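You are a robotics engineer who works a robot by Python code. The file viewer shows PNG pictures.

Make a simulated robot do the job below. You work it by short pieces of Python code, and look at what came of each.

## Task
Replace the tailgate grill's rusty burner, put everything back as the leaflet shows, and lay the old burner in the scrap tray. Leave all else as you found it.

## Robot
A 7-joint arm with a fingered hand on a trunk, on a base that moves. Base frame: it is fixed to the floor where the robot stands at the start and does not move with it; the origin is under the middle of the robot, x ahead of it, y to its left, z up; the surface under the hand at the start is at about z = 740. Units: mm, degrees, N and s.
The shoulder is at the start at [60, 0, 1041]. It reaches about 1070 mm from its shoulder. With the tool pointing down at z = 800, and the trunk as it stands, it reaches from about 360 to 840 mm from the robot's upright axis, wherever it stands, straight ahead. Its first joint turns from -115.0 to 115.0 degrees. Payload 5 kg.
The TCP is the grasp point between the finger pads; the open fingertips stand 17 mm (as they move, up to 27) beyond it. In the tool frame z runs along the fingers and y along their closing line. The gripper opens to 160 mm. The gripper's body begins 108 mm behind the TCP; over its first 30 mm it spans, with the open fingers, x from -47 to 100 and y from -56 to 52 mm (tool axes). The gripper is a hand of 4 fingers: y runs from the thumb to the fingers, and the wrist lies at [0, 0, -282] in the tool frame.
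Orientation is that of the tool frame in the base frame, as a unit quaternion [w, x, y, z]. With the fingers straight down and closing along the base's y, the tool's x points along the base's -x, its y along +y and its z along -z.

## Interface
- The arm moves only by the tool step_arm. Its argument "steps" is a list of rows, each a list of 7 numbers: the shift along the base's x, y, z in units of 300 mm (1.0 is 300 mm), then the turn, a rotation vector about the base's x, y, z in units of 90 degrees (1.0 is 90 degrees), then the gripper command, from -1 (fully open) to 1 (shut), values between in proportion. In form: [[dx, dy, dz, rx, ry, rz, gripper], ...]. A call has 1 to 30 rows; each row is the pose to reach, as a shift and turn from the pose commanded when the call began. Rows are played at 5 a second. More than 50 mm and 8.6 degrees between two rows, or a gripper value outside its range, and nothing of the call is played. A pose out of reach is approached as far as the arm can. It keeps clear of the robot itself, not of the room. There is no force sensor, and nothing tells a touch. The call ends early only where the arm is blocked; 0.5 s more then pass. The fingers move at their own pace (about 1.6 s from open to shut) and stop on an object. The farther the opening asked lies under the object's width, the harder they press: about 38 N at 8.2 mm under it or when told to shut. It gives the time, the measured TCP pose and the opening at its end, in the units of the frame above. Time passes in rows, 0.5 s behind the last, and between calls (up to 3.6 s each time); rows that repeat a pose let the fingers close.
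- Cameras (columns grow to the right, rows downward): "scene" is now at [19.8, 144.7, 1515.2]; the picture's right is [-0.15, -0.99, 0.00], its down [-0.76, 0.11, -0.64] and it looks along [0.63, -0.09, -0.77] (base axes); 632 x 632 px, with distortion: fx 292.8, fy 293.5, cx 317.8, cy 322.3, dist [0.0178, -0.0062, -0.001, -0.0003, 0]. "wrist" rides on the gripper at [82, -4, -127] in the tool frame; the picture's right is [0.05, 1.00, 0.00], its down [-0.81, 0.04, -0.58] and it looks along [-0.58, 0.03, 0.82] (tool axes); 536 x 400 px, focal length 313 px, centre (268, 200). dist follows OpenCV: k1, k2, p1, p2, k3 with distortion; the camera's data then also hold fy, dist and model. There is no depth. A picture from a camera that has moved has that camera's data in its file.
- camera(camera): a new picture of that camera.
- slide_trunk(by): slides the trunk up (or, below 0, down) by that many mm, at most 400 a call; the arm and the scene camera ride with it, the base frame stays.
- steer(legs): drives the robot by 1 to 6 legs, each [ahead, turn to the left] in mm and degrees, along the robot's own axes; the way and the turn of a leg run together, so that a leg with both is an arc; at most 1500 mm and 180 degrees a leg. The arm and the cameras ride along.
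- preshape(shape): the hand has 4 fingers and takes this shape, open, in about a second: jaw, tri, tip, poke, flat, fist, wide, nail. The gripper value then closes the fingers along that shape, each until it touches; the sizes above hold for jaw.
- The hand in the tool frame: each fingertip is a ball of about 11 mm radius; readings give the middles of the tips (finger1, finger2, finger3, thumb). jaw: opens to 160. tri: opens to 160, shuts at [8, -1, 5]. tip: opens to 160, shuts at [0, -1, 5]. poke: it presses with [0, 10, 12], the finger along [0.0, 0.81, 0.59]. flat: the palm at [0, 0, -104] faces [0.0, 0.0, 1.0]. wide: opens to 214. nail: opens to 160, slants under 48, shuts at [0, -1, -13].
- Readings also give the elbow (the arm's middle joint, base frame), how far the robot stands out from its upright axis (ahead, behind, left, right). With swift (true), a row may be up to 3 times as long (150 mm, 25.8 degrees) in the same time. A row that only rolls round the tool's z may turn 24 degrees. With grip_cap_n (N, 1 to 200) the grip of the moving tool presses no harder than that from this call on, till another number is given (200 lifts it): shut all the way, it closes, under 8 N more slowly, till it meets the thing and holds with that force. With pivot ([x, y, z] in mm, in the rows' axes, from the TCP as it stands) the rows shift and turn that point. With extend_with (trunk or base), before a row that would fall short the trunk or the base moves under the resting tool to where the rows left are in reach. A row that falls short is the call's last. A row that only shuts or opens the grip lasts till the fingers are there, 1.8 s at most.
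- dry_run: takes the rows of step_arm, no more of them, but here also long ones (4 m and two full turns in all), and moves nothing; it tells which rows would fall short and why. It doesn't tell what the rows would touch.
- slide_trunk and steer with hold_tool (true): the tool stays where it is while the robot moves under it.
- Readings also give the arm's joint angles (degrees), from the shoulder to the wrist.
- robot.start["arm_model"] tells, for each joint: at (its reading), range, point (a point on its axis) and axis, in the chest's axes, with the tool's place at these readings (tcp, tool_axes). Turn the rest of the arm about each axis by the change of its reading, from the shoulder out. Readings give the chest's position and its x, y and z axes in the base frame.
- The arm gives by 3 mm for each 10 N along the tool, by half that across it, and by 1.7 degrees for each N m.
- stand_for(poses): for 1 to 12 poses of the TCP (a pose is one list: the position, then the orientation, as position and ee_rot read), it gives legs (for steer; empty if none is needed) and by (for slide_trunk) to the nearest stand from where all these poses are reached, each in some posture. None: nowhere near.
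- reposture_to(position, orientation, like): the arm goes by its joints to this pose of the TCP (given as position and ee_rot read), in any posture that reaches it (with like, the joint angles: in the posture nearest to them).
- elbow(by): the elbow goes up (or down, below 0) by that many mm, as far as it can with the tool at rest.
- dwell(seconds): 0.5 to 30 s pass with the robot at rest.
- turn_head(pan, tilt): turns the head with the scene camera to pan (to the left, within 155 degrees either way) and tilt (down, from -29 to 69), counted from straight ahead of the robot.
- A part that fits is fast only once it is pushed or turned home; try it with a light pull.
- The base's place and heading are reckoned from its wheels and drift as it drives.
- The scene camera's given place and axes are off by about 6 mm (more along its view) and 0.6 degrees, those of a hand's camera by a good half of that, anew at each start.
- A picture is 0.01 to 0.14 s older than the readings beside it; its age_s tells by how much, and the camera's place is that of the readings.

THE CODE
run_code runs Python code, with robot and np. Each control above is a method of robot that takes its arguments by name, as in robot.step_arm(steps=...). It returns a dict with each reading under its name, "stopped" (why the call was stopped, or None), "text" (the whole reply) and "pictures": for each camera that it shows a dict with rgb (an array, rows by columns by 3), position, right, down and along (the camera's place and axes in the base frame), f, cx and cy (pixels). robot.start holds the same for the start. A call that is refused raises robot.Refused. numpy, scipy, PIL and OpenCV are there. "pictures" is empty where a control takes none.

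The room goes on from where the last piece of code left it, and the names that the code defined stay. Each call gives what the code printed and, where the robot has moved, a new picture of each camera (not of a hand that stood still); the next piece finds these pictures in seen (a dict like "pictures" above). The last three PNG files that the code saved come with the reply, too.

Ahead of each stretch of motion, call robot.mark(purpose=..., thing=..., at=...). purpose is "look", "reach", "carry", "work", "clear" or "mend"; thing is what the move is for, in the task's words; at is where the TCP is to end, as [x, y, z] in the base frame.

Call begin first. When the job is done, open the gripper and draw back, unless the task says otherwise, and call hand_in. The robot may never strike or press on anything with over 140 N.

Request:
begin()

```text
The code runs in /workdir/runs/start0.
t: 0.0
position: [471.4, -273.1, 1031.3]
ee_rot: [0.0, -0.001, 1.0, 0.001]
gripper_width: 160.0
shape: jaw
fingertips: [[30.0, 89.9, 7.6], [-0.1, 89.3, 7.3], [-30.1, 90.5, 6.8], [0.2, -92.5, 4.4]]
joint angles: [33.4, 10.9, -0.3, 99.6, -23.5, 82.3, -147.3]
elbow: [152.4, -62.0, 1415.0]
trunk travel left (down, up): [-650.0, 340.0]
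robot x, y, heading: [-1.6, -2.2, -0.2]
stands out: [537.0, 302.0, 345.0, 381.0]
chest position: [1.3, 0.5, 1040.8]
chest axes: [[1.0, 0.0, 0.0], [0.0, 1.0, 0.0], [0.0, 0.0, 1.0]]
head pan, tilt: [-8.5, 50.1]
at 0 s; pictures: scene, wrist
```

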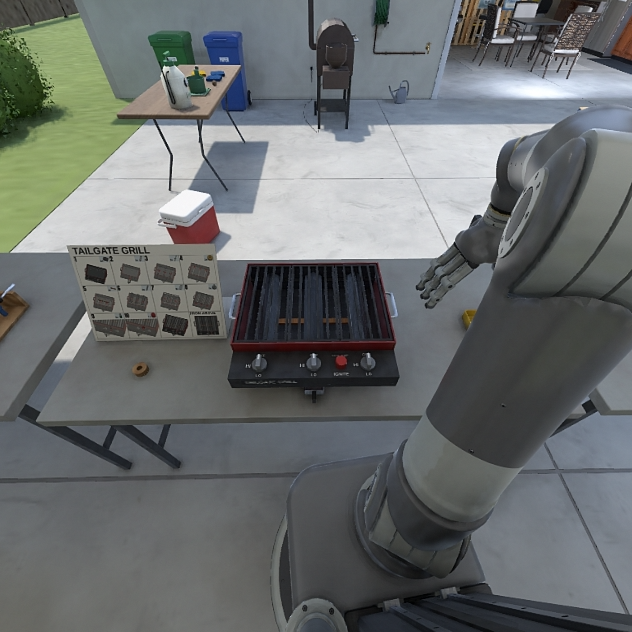

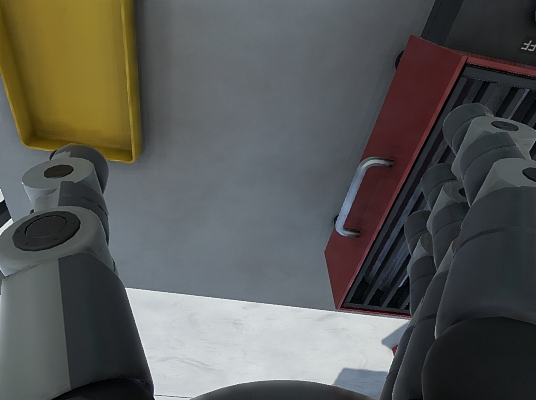

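```python
from PIL import Image
import cv2, os
print(robot.start.keys())
print(robot.start['text'])
print(robot.start['arm_model'])
p=robot.start['pictures']['scene']
print({k:v for k,v in p.items() if k!='rgb'})
def crop(p,box,s,name):
    im=Image.fromarray(p['rgb'] if isinstance(p,dict) else p).crop(box)
    im=im.resize((int(im.width*s),int(im.height*s)),Image.LANCZOS); im.save(name)
crop(p,(60,235,235,350),7,'a.png')
crop(p,(215,245,415,415),6,'b.png')
```

```text
dict_keys(['stopped', 'text', 't', 'position', 'ee_rot', 'gripper_width', 'shape', 'fingertips', 'joint angles', 'elbow', 'trunk travel left (down, up)', 'robot x, y, heading', 'stands out', 'chest position', 'chest axes', 'head pan, tilt', 'pictures', 'arm_model'])
t: 0.0
position: [471.4, -273.1, 1031.3]
ee_rot: [0.0, -0.001, 1.0, 0.001]
gripper_width: 160.0
shape: jaw
fingertips: [[30.0, 89.9, 7.6], [-0.1, 89.3, 7.3], [-30.1, 90.5, 6.8], [0.2, -92.5, 4.4]]
joint angles: [33.4, 10.9, -0.3, 99.6, -23.5, 82.3, -147.3]
elbow: [152.4, -62.0, 1415.0]
trunk travel left (down, up): [-650.0, 340.0]
robot x, y, heading: [-1.6, -2.2, -0.2]
stands out: [537.0, 302.0, 345.0, 381.0]
chest position: [1.3, 0.5, 1040.8]
chest axes: [[1.0, 0.0, 0.0], [0.0, 1.0, 0.0], [0.0, 0.0, 1.0]]
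head pan, tilt: [-8.5, 50.1]
{'at': [33.41, 10.85, -0.27, 99.62, -23.51, 82.34, -147.34], 'range': [[-112.0, 112.0], [-18.0, 155.0], [-147.0, 147.0], [2.0, 147.0], [-164.0, 164.0], [-164.0, 164.0], [-172.0, 172.0]], 'point': [[60.0, 0.0, -99.9], [60.0, 0.0, 0.1], [78.2, -12.0, 114.1], [153.1, -61.6, 372.6], [262.6, -134.6, 365.6], [471.0, -273.5, 272.1], [471.1, -273.5, 202.1]], 'axis': [[0.0, 0.0, -1.0], [0.5506, 0.8348, 0.0], [0.1571, -0.1036, 0.9821], [0.5545, 0.8322, -0.0009], [0.7795, -0.5197, -0.3498], [0.7294, 0.4676, -0.4993], [0.0008, 0.0006, -1.0]], 'slides': [False, False, False, False, False, False, False], 'tcp': [471.2, -273.4, -9.6], 'tool_axes': [[-1.0, 0.0001, -0.0008], [0.0001, 1.0, 0.0006], [0.0008, 0.0006, -1.0]]}
{'position': array([  19.8,  144.7, 1515.2]), 'right': array([-0.1473, -0.9891,  0.    ]), 'down': array([-0.7591,  0.1131, -0.641 ]), 'along': array([ 0.634 , -0.0944, -0.7675]), 'f': 292.8, 'cx': 317.8, 'cy': 322.3, 'fy': 293.5, 'dist': array([ 0.0178, -0.0062, -0.001 , -0.0003,  0.    ]), 'model': 'radial', 'age_s': 0.054}
at 0 s; pictures: a.png, b.png
```

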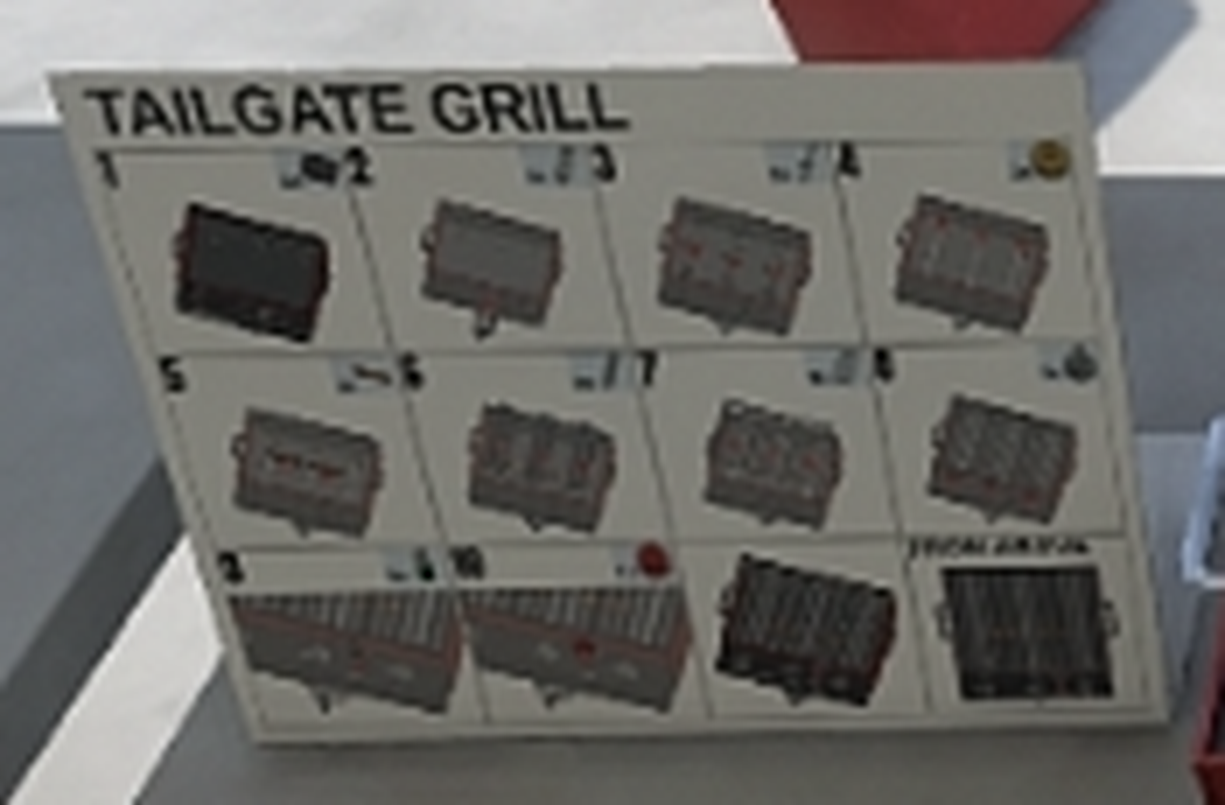

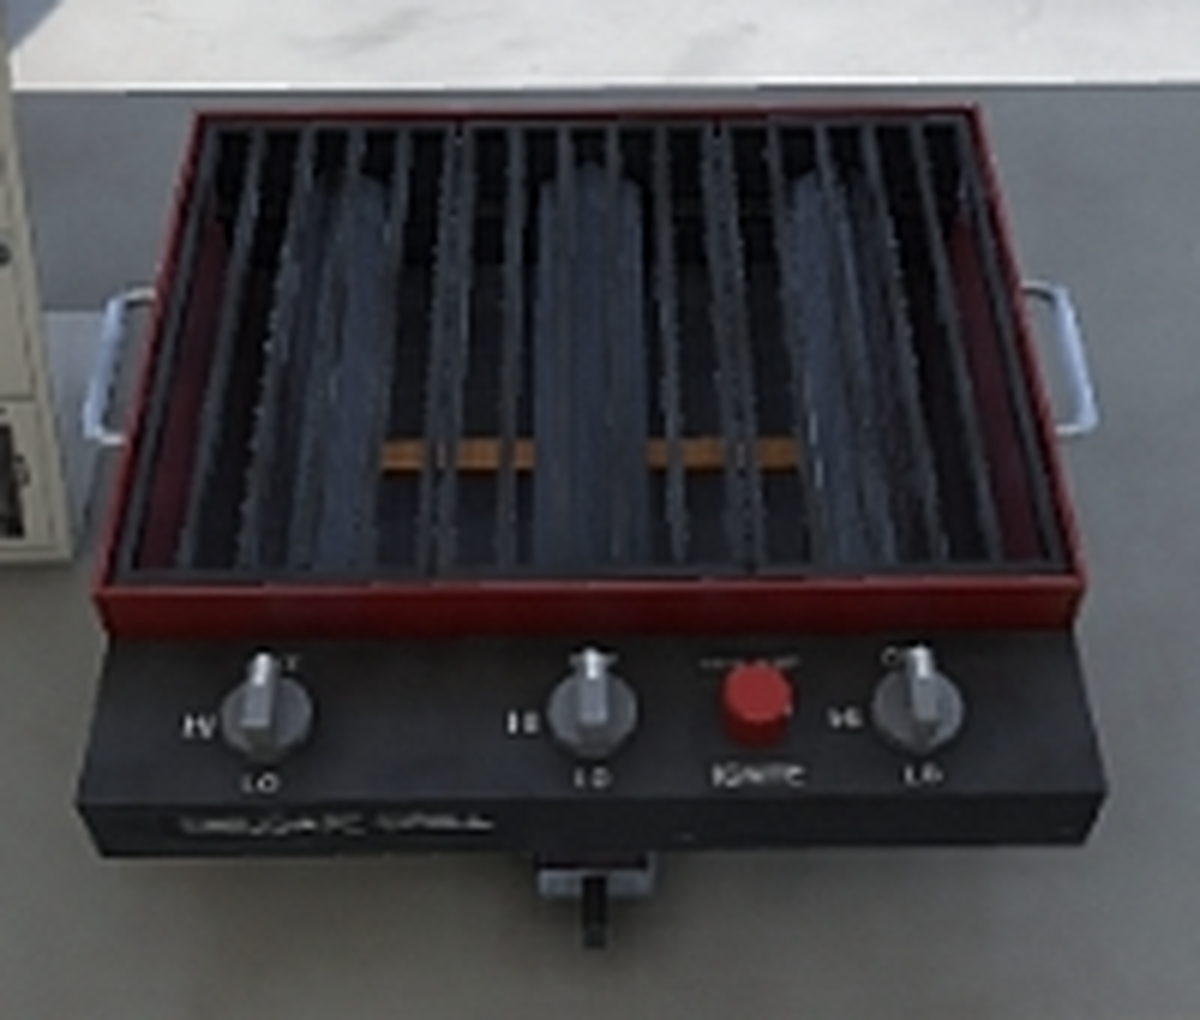

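```python
robot.mark(purpose="look",thing="new burner",at=[471,-273,1031])
r=robot.turn_head(pan=40,tilt=45)
print(r['text'])
pL=robot.camera(camera='scene')['pictures']['scene']
crop(pL,(0,100,632,500),2,'a.png')
```

```text
t: 1.6
position: [471.4, -273.1, 1031.3]
ee_rot: [0.0, -0.001, 1.0, 0.001]
gripper_width: 160.0
shape: jaw
fingertips: [[30.0, 89.9, 7.6], [-0.1, 89.3, 7.3], [-30.1, 90.5, 6.8], [0.2, -92.5, 4.4]]
joint angles: [33.4, 10.9, -0.3, 99.6, -23.5, 82.3, -147.3]
elbow: [152.4, -62.0, 1415.0]
trunk travel left (down, up): [-650.0, 340.0]
robot x, y, heading: [-1.6, -2.2, -0.2]
stands out: [537.0, 302.0, 345.0, 381.0]
chest position: [1.3, 0.5, 1040.8]
chest axes: [[1.0, 0.0, 0.0], [0.0, 1.0, 0.0], [0.0, 0.0, 1.0]]
head pan, tilt: [39.9, 44.9]
at 2 s; pictures: scene, wrist, a.png
```

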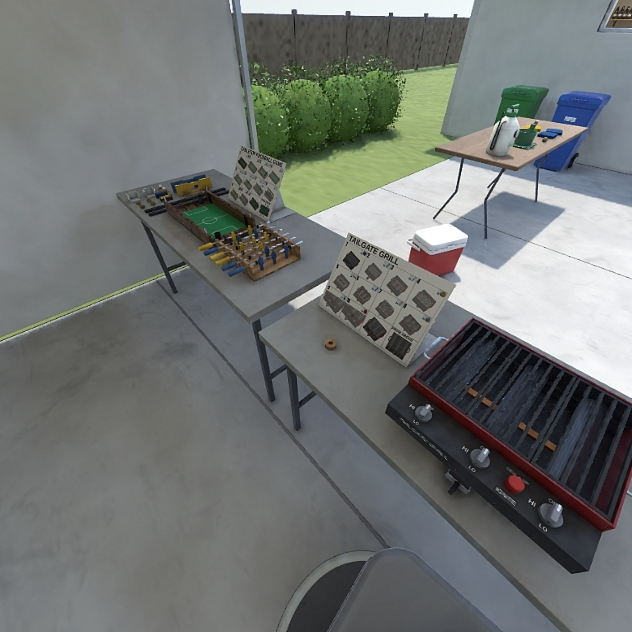

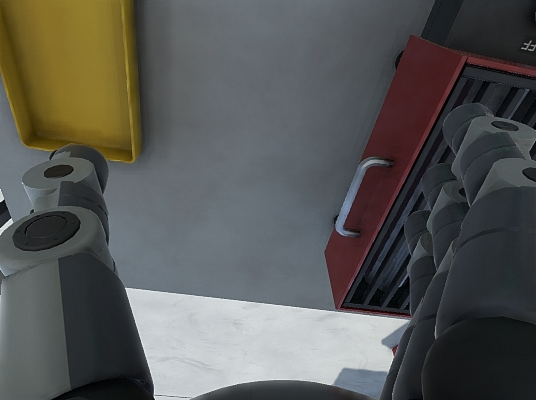

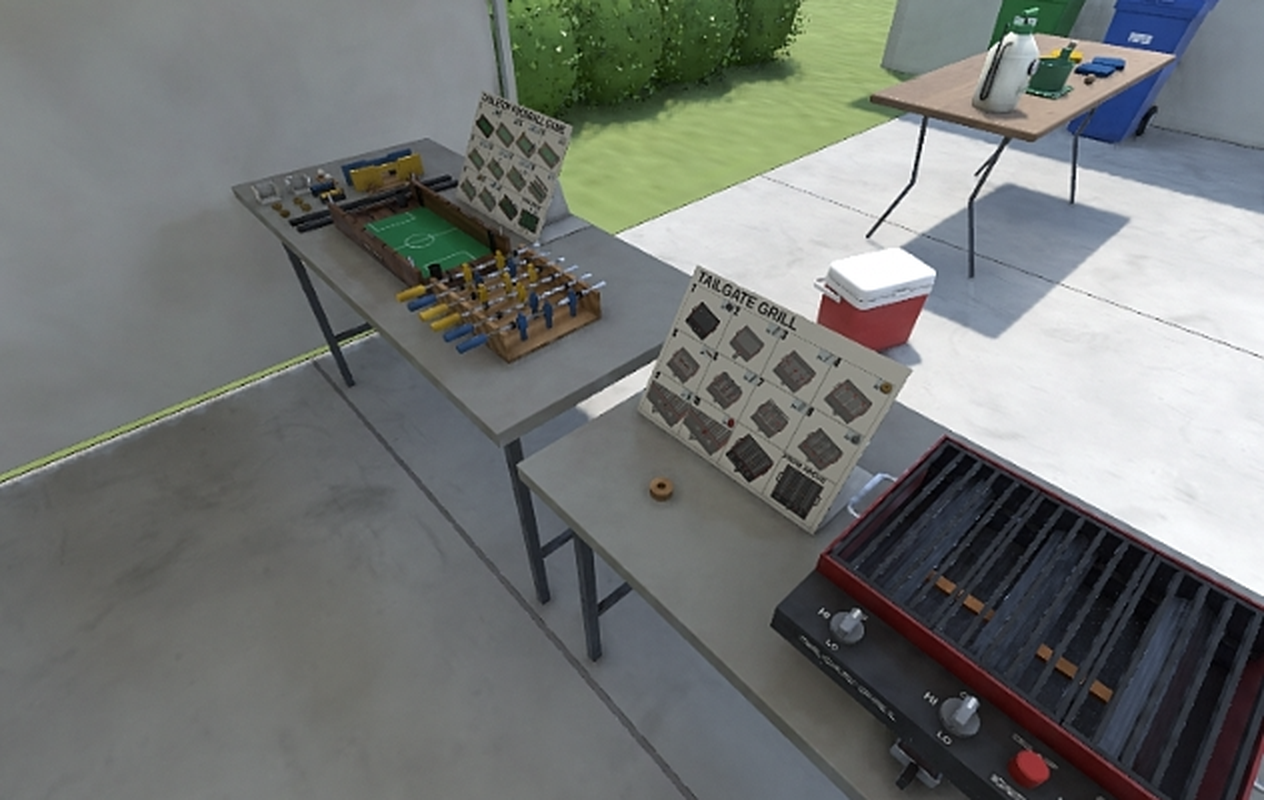

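```python
r=robot.turn_head(pan=-45,tilt=50)
pR=robot.camera(camera='scene')['pictures']['scene']
crop(pL,(310,220,470,380),7,'a.png')
crop(pL,(380,300,632,580),4.5,'b.png')
```

```text
at 4 s; pictures: scene, wrist, a.png, b.png
```

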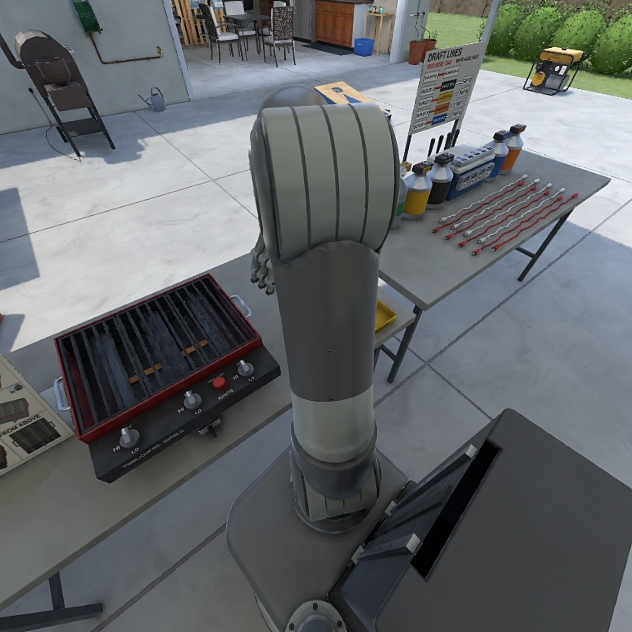

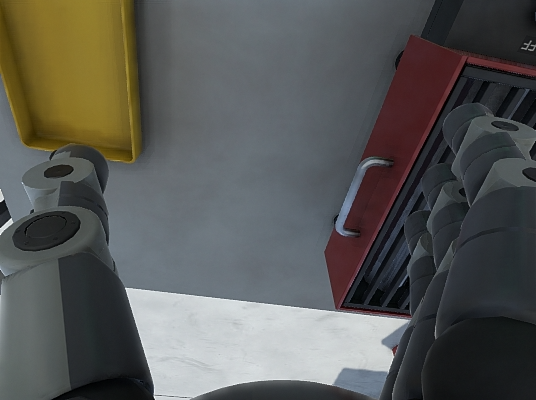

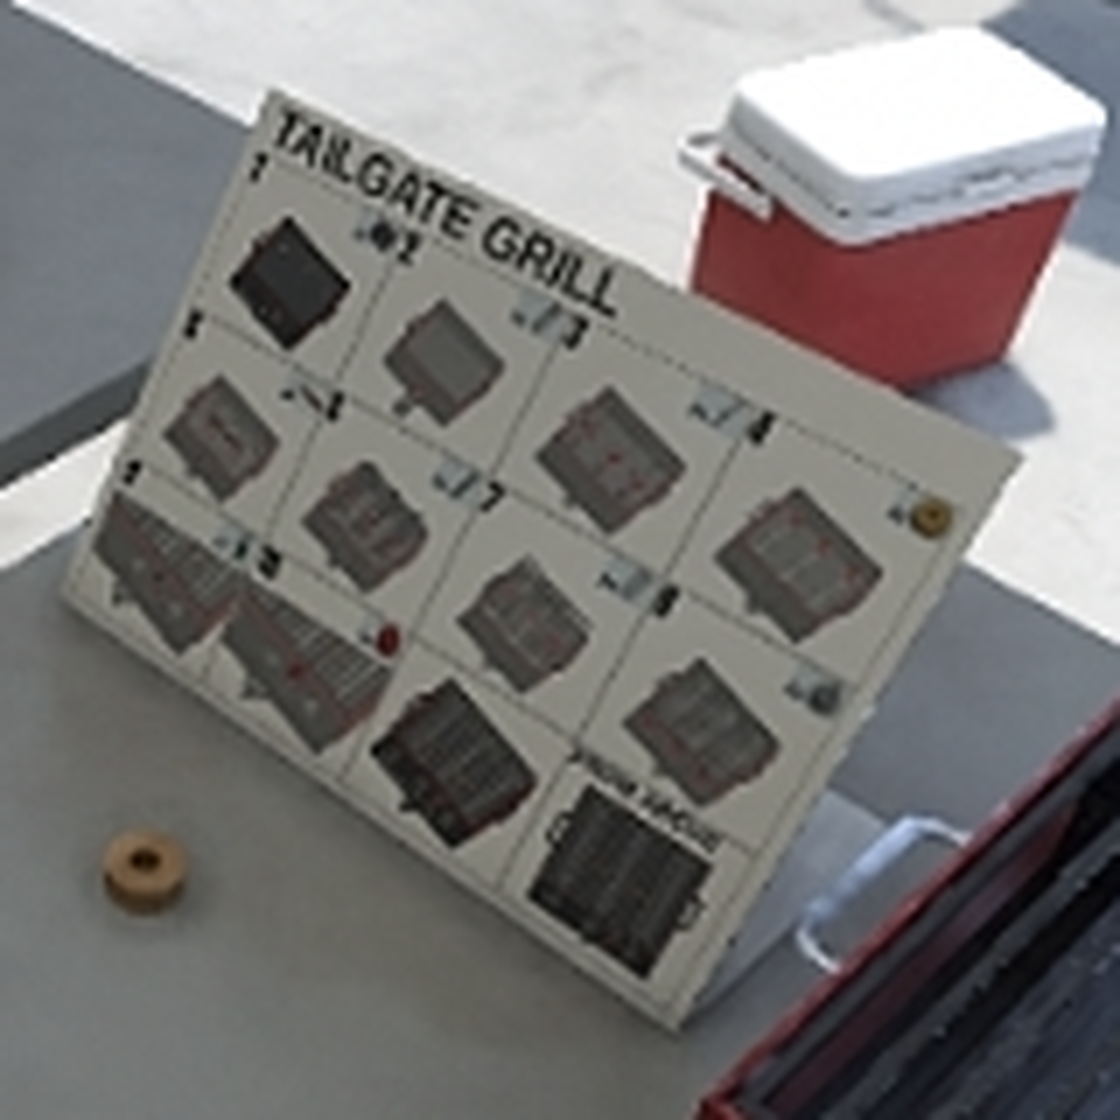

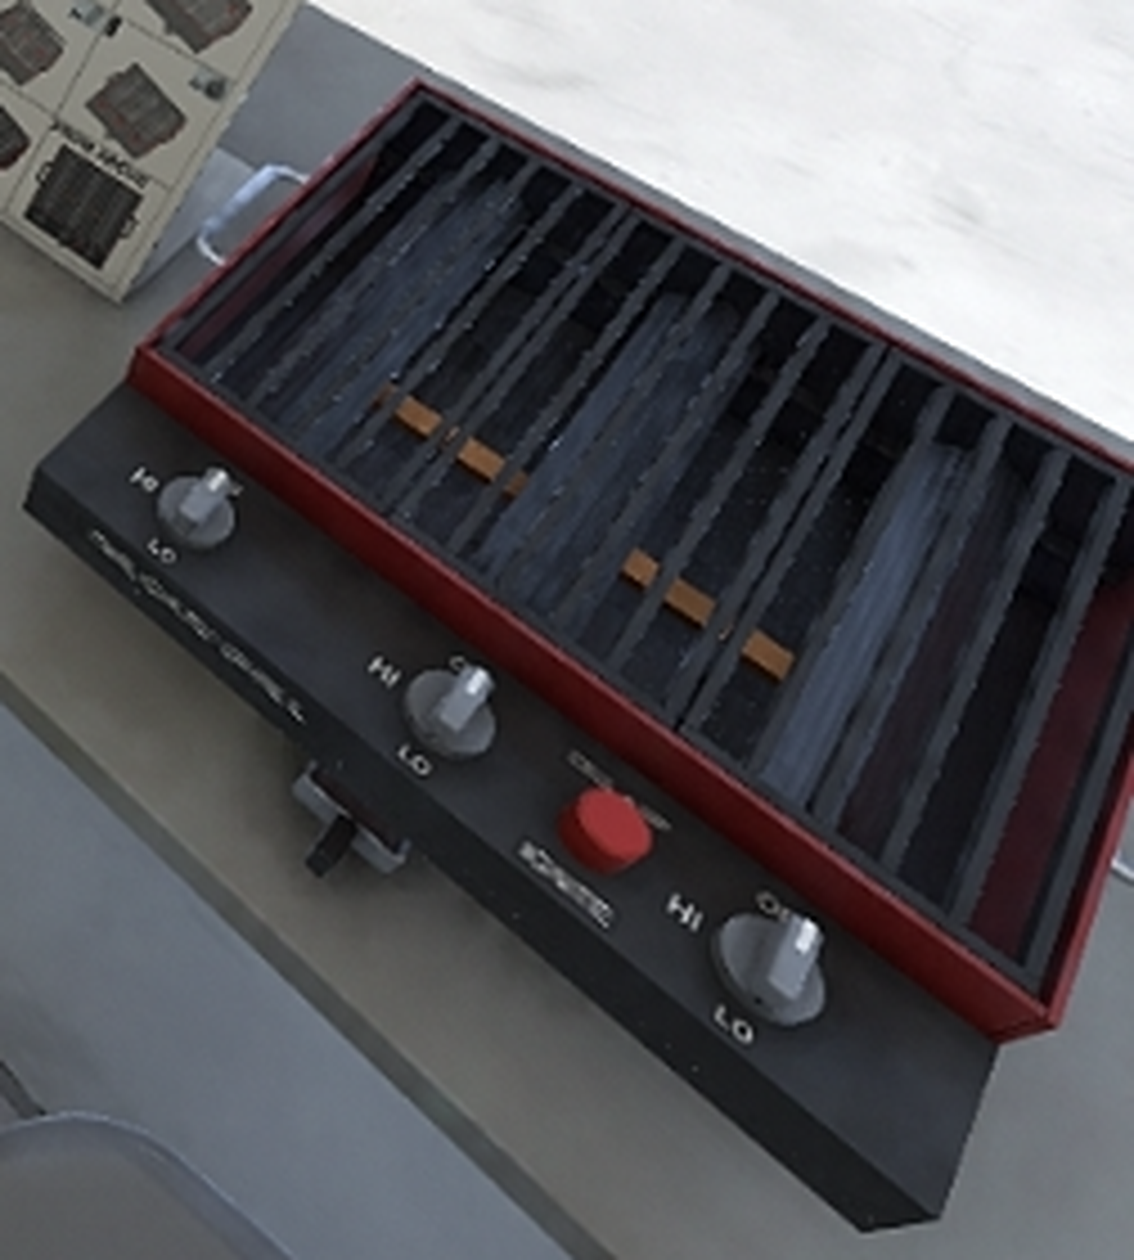

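```python
from scipy.spatial.transform import Rotation as Rot
p0=robot.start['pictures']['scene']; w0=robot.start['pictures']['wrist']
def Kmat(p): return np.array([[p['f'],0,p['cx']],[0,p.get('fy',p['f']),p['cy']],[0,0,1.]])
def Rcam(p):
    R=np.array([p['right'],p['down'],p['along']],float).T
    u,s,vt=np.linalg.svd(R); return u@vt
def ray(p,u,v):
    d=p.get('dist',None)
    if d is not None:
        xy=cv2.undistortPoints(np.array([[[u,v]]],float),Kmat(p),np.array(d,float))[0,0]
    else: xy=((u-p['cx'])/p['f'],(v-p['cy'])/p['f'])
    r=Rcam(p)@np.array([xy[0],xy[1],1.]); return np.array(p['position'],float),r/np.linalg.norm(r)
def onz(p,u,v,z):
    o,r=ray(p,u,v); return o+r*(z-o[2])/r[2]
def proj(p,P):
    P=np.atleast_2d(np.array(P,float)); c=(P-p['position'])@Rcam(p)
    d=p.get('dist',None); d=np.zeros(5) if d is None else np.array(d,float)
    return cv2.projectPoints(c,np.zeros(3),np.zeros(3),Kmat(p),d)[0][:,0]
def tri(*obs):
    A=np.zeros((3,3));b=np.zeros(3);L=[]
    for p,u,v in obs:
        o,r=ray(p,u,v);M=np.eye(3)-np.outer(r,r);A+=M;b+=M@o;L.append((o,M))
    X=np.linalg.solve(A,b); return X.round(1),[round(float(np.linalg.norm(M@(X-o))),1) for o,M in L]
np.set_printoptions(suppress=True,precision=1,linewidth=160)
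for p in (p0,pL,pR,w0): print(p['position'],{k:v for k,v in p.items() if k in('f','cx','cy','dist')})
# rim corners in p0
def c0(x,y): return (215+x/6-0.5,245+y/6-0.5)
print('far right rim',tri((p0,*c0(975,105)),(w0,338,310)))
print('near right rim',tri((p0,*c0(1085,580)),(w0,466,55)))
for n,(u,v) in dict(tabNL=(37,421),tabN=(400,417),tabF=(400,260),ring=(140,371),leafL=(96,341),leafR=(226,338)).items(): print(n,onz(p0,u,v,740))
for n,(u,v) in dict(t1=(138,162),t2=(22,147),t3=(133,0),edge=(130,289),edge2=(330,310),thing=(3,210)).items(): print(n,onz(w0,u,v,740))
crop(w0,(0,0,536,400),2.4,'a.png')
crop(pR,(30,250,450,500),3,'b.png')
```

```text
[  19.8  144.7 1515.2] {'f': 292.8, 'cx': 317.8, 'cy': 322.3, 'dist': array([ 0., -0., -0., -0.,  0.])}
[   5.7  211.4 1522.8] {'f': 292.8, 'cx': 317.8, 'cy': 322.3, 'dist': array([ 0., -0., -0., -0.,  0.])}
[  -2.8   99.3 1515.6] {'f': 292.8, 'cx': 317.8, 'cy': 322.3, 'dist': array([ 0., -0., -0., -0.,  0.])}
[ 389.1 -278.7 1157. ] {'f': 313.4, 'cx': 268.0, 'cy': 200.0}
far right rim (array([ 757.8, -163.7,  894.6]), [2.2, 2.2])
near right rim (array([ 432.7, -122.4,  898.1]), [3.7, 3.7])
tabNL [431.  840.5 740. ]
tabN [ 296.9 -122.   740. ]
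tabF [ 944.2 -340.4  740. ]
ring [550.  607.2 740. ]
leafL [687.5 773.4 740. ]
leafR [638.1 358.5 740. ]
t1 [ 623.6 -461.3  740. ]
t2 [ 606.9 -624.9  740. ]
t3 [ 416.6 -428.1  740. ]
edge [ 919.5 -532.9  740. ]
edge2 [ 969.8 -114.1  740. ]
thing [ 725.6 -702.6  740. ]
at 4 s; pictures: a.png, b.png
```

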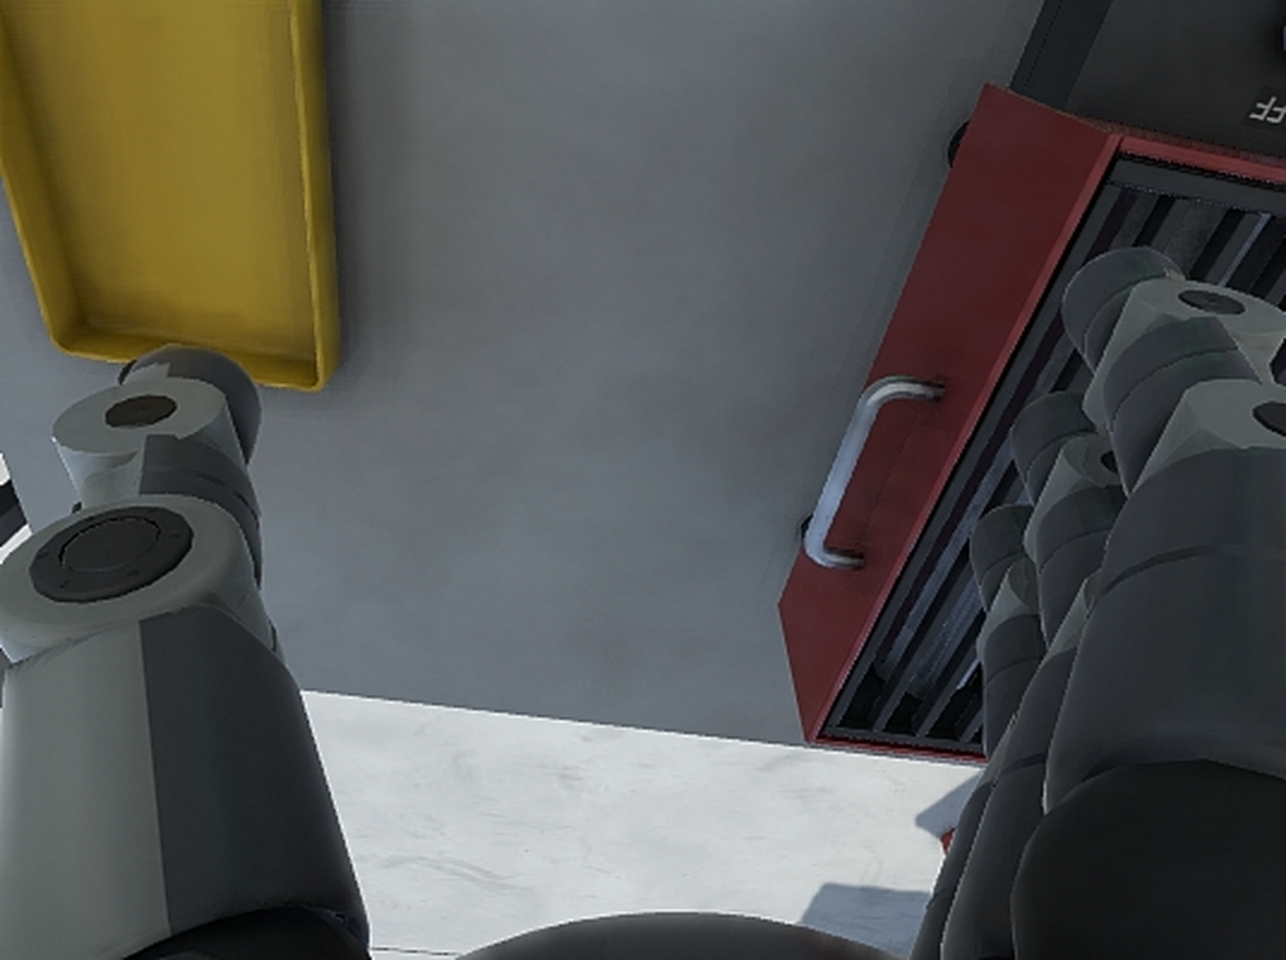

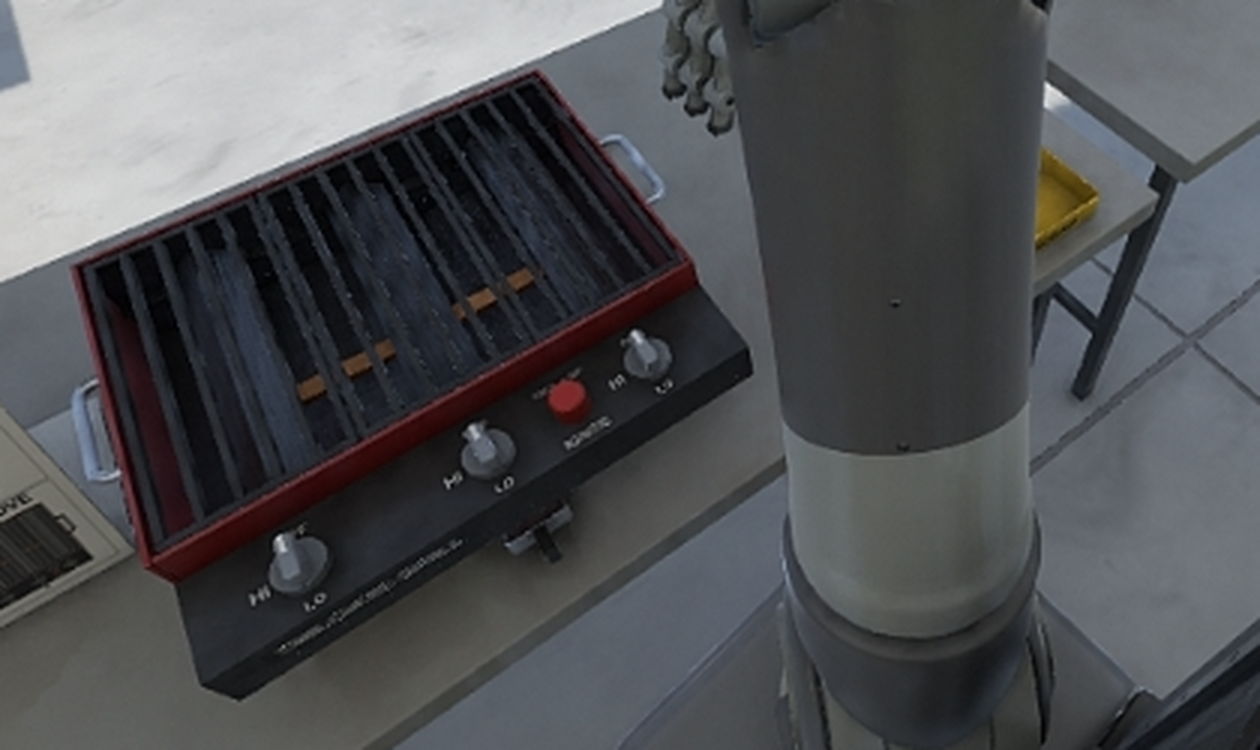

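```python
R0=Rot.from_matrix(np.array([[-1,0,0],[0,1,0],[0,0,-1.]]).T)
def Q(q): return Rot.from_quat([q[1],q[2],q[3],q[0]])
def ori(yaw=0,pitch=0,roll=0):
    # pitch>0: fingers lean away from the robot (along yawed x); roll about yawed x
    return Rot.from_euler('z',yaw,degrees=True)*Rot.from_euler('y',-pitch,degrees=True)*Rot.from_euler('x',roll,degrees=True)*R0
S=dict(p=np.array(robot.start['position'],float),R=Q(robot.start['ee_rot']),w=160.,last=robot.start,wmax=160.)
def gcmd(w): return float(np.clip(1-2*w/S['wmax'],-1,1))
def plan(wps):
    # wps: (p,R,w,step) ; None keeps the last value
    p,R,w=S['p'].copy(),S['R'],S['w']; out=[]
    for wp in wps:
        wp=list(wp)+[None]*(5-len(wp))
        p1=p if wp[0] is None else np.array(wp[0],float); R1=R if wp[1] is None else wp[1]; w1=w if wp[2] is None else wp[2]
        st=wp[3] or 45; ast=wp[4] or 8.0
        rv=(R1*R.inv()).as_rotvec()
        n=max(1,int(np.ceil(max(np.linalg.norm(p1-p)/st,np.degrees(np.linalg.norm(rv))/ast)-1e-6)))
        for i in range(1,n+1):
            out.append((p+(p1-p)*i/n,Rot.from_rotvec(rv*i/n)*R,w1 if w1<=0 else w+(w1-w)*i/n))
        p,R,w=p1,R1,w1
    return out
def rows_of(ps): return [list(map(float,list((p-S['p'])/300)+list((R*S['R'].inv()).as_rotvec()/(np.pi/2))+[gcmd(w)])) for p,R,w in ps]
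def brief(r):
    e=(Q(r['ee_rot'])*S['R'].inv()).as_rotvec()
    print('t',r['t'],'pos',r['position'],'err',(np.array(r['position'])-S['p']).round(1),'roterr',np.degrees(e).round(1),'w',r['gripper_width'],'J',r['joint angles'],'STOP' if r['stopped'] else '',r['stopped'] or '')
def play(ps,**kw):
    r=None
    while ps:
        ch,ps=ps[:30],ps[30:]
        r=robot.step_arm(steps=rows_of(ch),**kw)
        S['p'],S['R'],S['w']=ch[-1][0].copy(),ch[-1][1],ch[-1][2]; S['last']=r
        brief(r)
        if r['stopped']:
            print(r['text']); S['p']=np.array(r['position'],float); S['R']=Q(r['ee_rot']); raise RuntimeError('stopped')
    return r
def go(*wps,**kw): return play(plan(wps),**kw)
def dry(*wps):
    ps=[(np.array(w[0],float),w[1],S['w']) for w in wps]
    print(robot.dry_run(steps=rows_of(ps))['text'])
def cam(n): return robot.camera(camera=n)['pictures'][n]
def mark(purpose,thing,at): robot.mark(purpose=purpose,thing=thing,at=[float(x) for x in at])
dry(([500,90,1040],ori(-7.5)),([520,540,1000],ori(-7.5,20)))
mark('look','grill grates',[500,90,1040])
r=go(([500,90,1040],ori(-7.5)))
w1=cam('wrist'); s1=cam('scene')
crop(w1,(0,0,536,400),2.4,'a.png')
```

```text
every row is in reach
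fingertips at the last pose, as now bent (base frame): [[506.0, 632.0, 983.0], [534.0, 629.0, 993.0], [562.0, 625.0, 1004.0], [509.0, 448.0, 996.0]]
t 5.9 pos [501.6, 89.8, 1040.8] err [ 1.6 -0.2  0.8] roterr [-0.1 -0.1 -0.2] w 160.0 J [6.4, 4.6, 19.1, 106.1, -25.5, 82.3, -92.6]
at 6 s; pictures: scene, wrist, a.png
```

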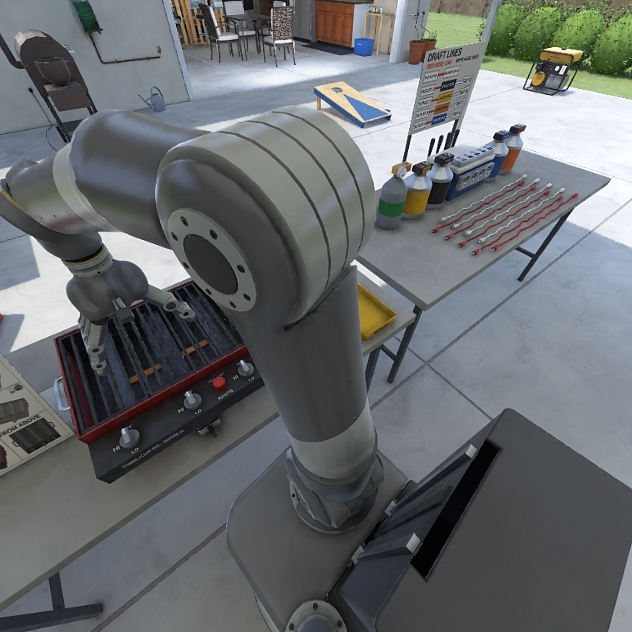

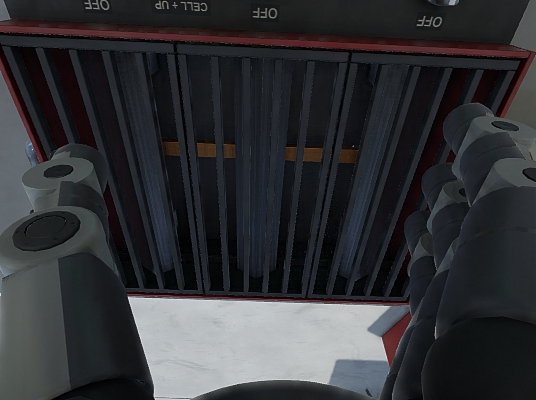

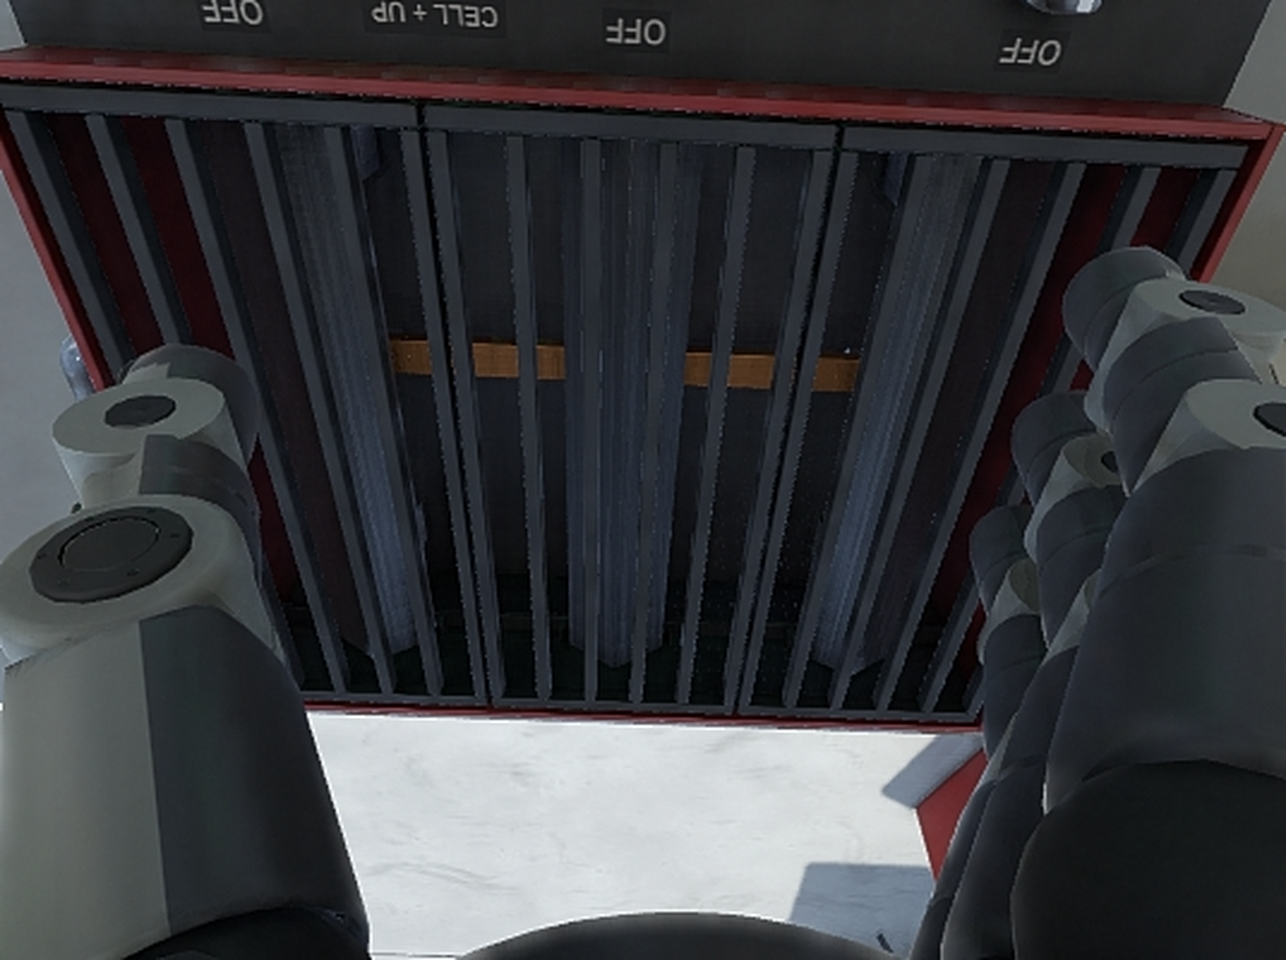

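```python
def enh(p,box,s,name,g=0.55,rot=False):
    a=(p['rgb'] if isinstance(p,dict) else p).astype(float)/255
    im=Image.fromarray((np.clip(a,0,1)**g*255).astype(np.uint8)).crop(box)
    im=im.resize((int(im.width*s),int(im.height*s)),Image.BICUBIC)
    if rot: im=im.rotate(180)
    im.save(name)
def avg(n,k=6):
    ps=[cam(n) for _ in range(k)]; p=dict(ps[-1]); p['rgb']=np.mean([q['rgb'] for q in ps],0); return p
w1=avg('wrist'); print(w1['rgb'].shape, w1['position'])
enh(w1,(100,30,420,310),4,'a.png',0.5)
def cw(x,y,s=2.4): return (x/s-0.5+0.5/s,y/s-0.5+0.5/s)
print('near left rim',tri((p0,*c0(95,592)),(w1,*cw(1277,127))))
print('gap near R',tri((p0,*c0(752,572)),(w1,*cw(422,117))))
print('gap near L',tri((p0,*c0(431,574)),(w1,*cw(838,138))))
print('gap far R',tri((p0,*c0(716,122)),(w1,*cw(490,703))))
print('gap far L',tri((p0,*c0(459,125)),(w1,*cw(738,712))))
print('cross',tri((p0,*c0(480,455)),(w1,*cw(750,370))))
```

```text
(400, 536, 3) [ 421.    97.  1167.2]
near left rim (array([487.8, 299.8, 901.2]), [3.2, 3.2])
gap near R (array([459.8,  21. , 901.4]), [0.2, 0.2])
gap near L (array([478. , 157. , 901.5]), [2.1, 2.1])
gap far R (array([767.3, -20.8, 892.1]), [2.5, 2.5])
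gap far L (array([796.4, 120.1, 884. ]), [2.1, 2.1])
cross (array([583.8, 130.9, 854.2]), [0.5, 0.5])
at 6 s; pictures: a.png
```

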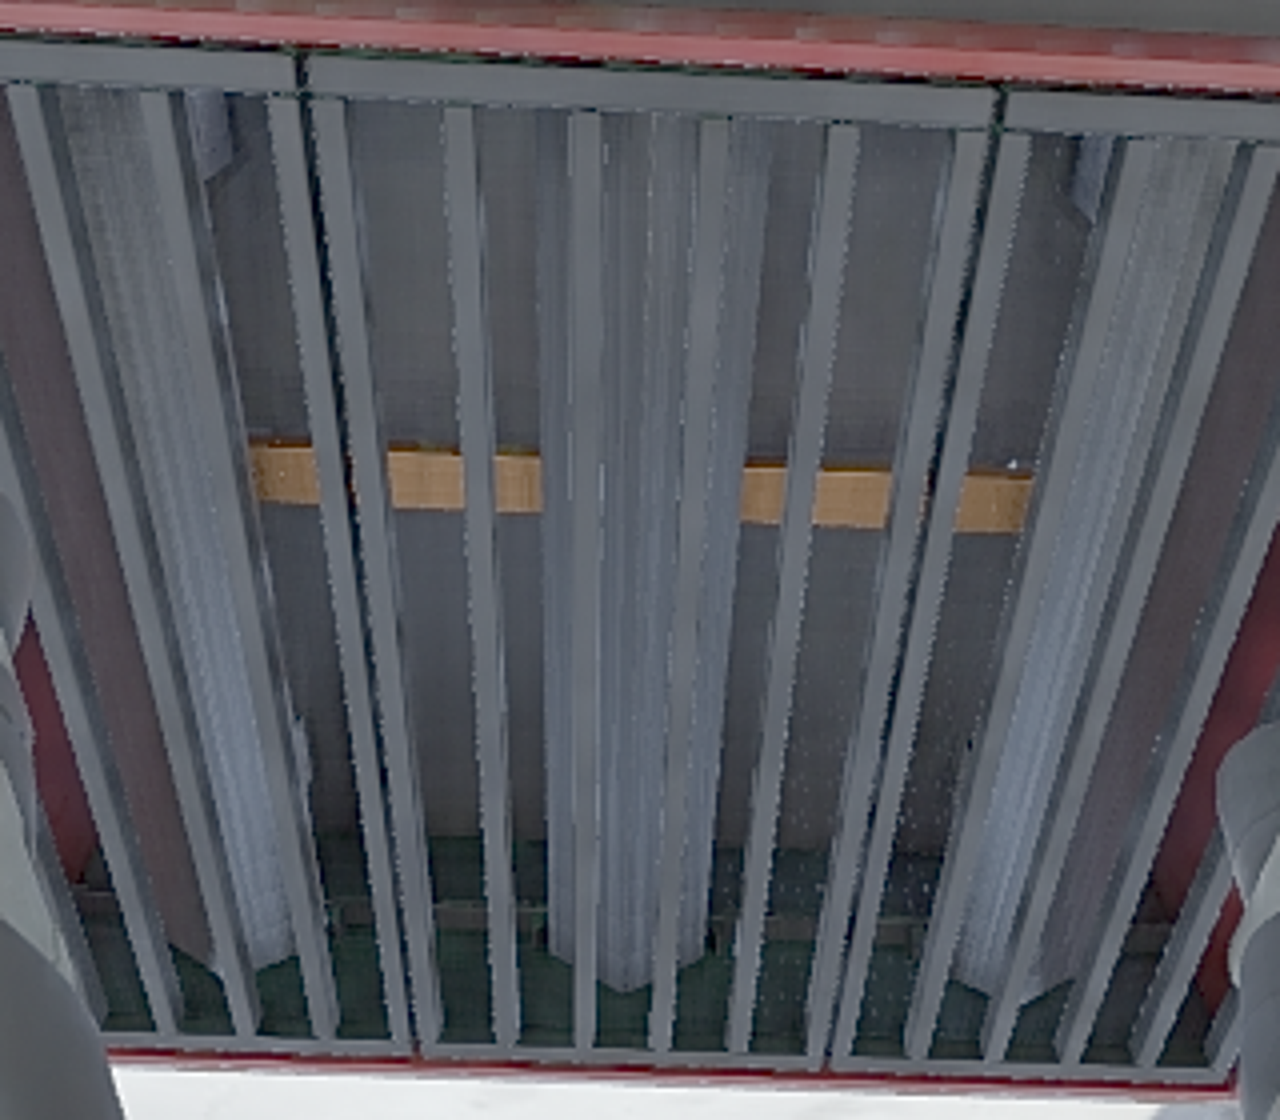

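```python
for z in (900,940,980,1020):
    a=onz(p0,66.5,245.3,z); b=onz(p0,213.8,243.7,z); print(a,b,np.linalg.norm(a-b))
a=onz(p0,95.7,341,741); b=onz(p0,226.8,338,741); print(a,b,np.linalg.norm(a-b))
print(tri((p0,66.5,245.3),(pL,348,232.5)),tri((p0,213.8,243.7),(pL,455.5,284.8)))
dry(([520,300,1040],ori(-7.5,10)),([560,560,1000],ori(-7.5,30)),([600,560,1000],ori(-7.5,40)))
```

```text
[996.6 876.4 900. ] [935.9 377.  900. ] 503.0505989942645
[933.1 828.8 940. ] [876.3 361.9 940. ] 470.34249762922775
[869.6 781.2 980. ] [816.8 346.8 980. ] 437.6343962641911
[ 806.1  733.7 1020. ] [ 757.2  331.7 1020. ] 404.92629489915447
[686.8 773.6 741. ] [636.9 355.6 741. ] 420.8763881536043
(array([894.3, 800.6, 962.2]), [1.9, 1.9]) (array([814.1, 346.5, 979.2]), [2.2, 2.2])
every row is in reach
fingertips at the last pose, as now bent (base frame): [[593.0, 651.0, 976.0], [616.0, 648.0, 995.0], [638.0, 645.0, 1015.0], [590.0, 468.0, 997.0]]
at 6 s; pictures: scene, wrist
```

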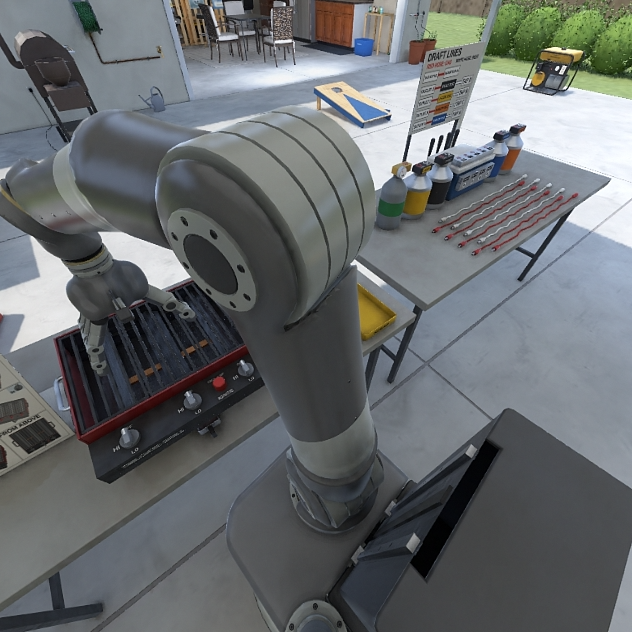

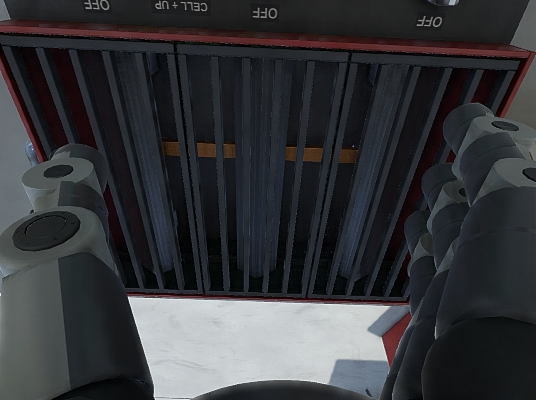

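```python
mark('look','leaflet',[627,542,958])
go(([520,290,1030],ori(-7.5,8)))
w2=avg('wrist')
go(([627,542,958],ori(-7.5,33)))
w3=avg('wrist'); s3=avg('scene')
enh(w2,(0,0,400,330),3,'a.png',0.5,True)
enh(w3,(0,0,536,400),2.6,'b.png',0.9,True)
```

```text
t 7.3 pos [517.1, 288.5, 1030.4] err [-2.9 -1.5  0.4] roterr [-0.2 -0.  -0.2] w 160.0 J [-12.3, 15.2, 27.4, 96.2, -35.8, 77.3, -60.1]  
t 9.3 pos [624.9, 540.7, 959.7] err [-2.1 -1.3  1.7] roterr [ 0.1 -0.1 -0.4] w 160.0 J [-45.4, 47.7, 16.0, 60.7, -67.7, 75.1, -30.2]
at 9 s; pictures: scene, wrist, a.png, b.png
```

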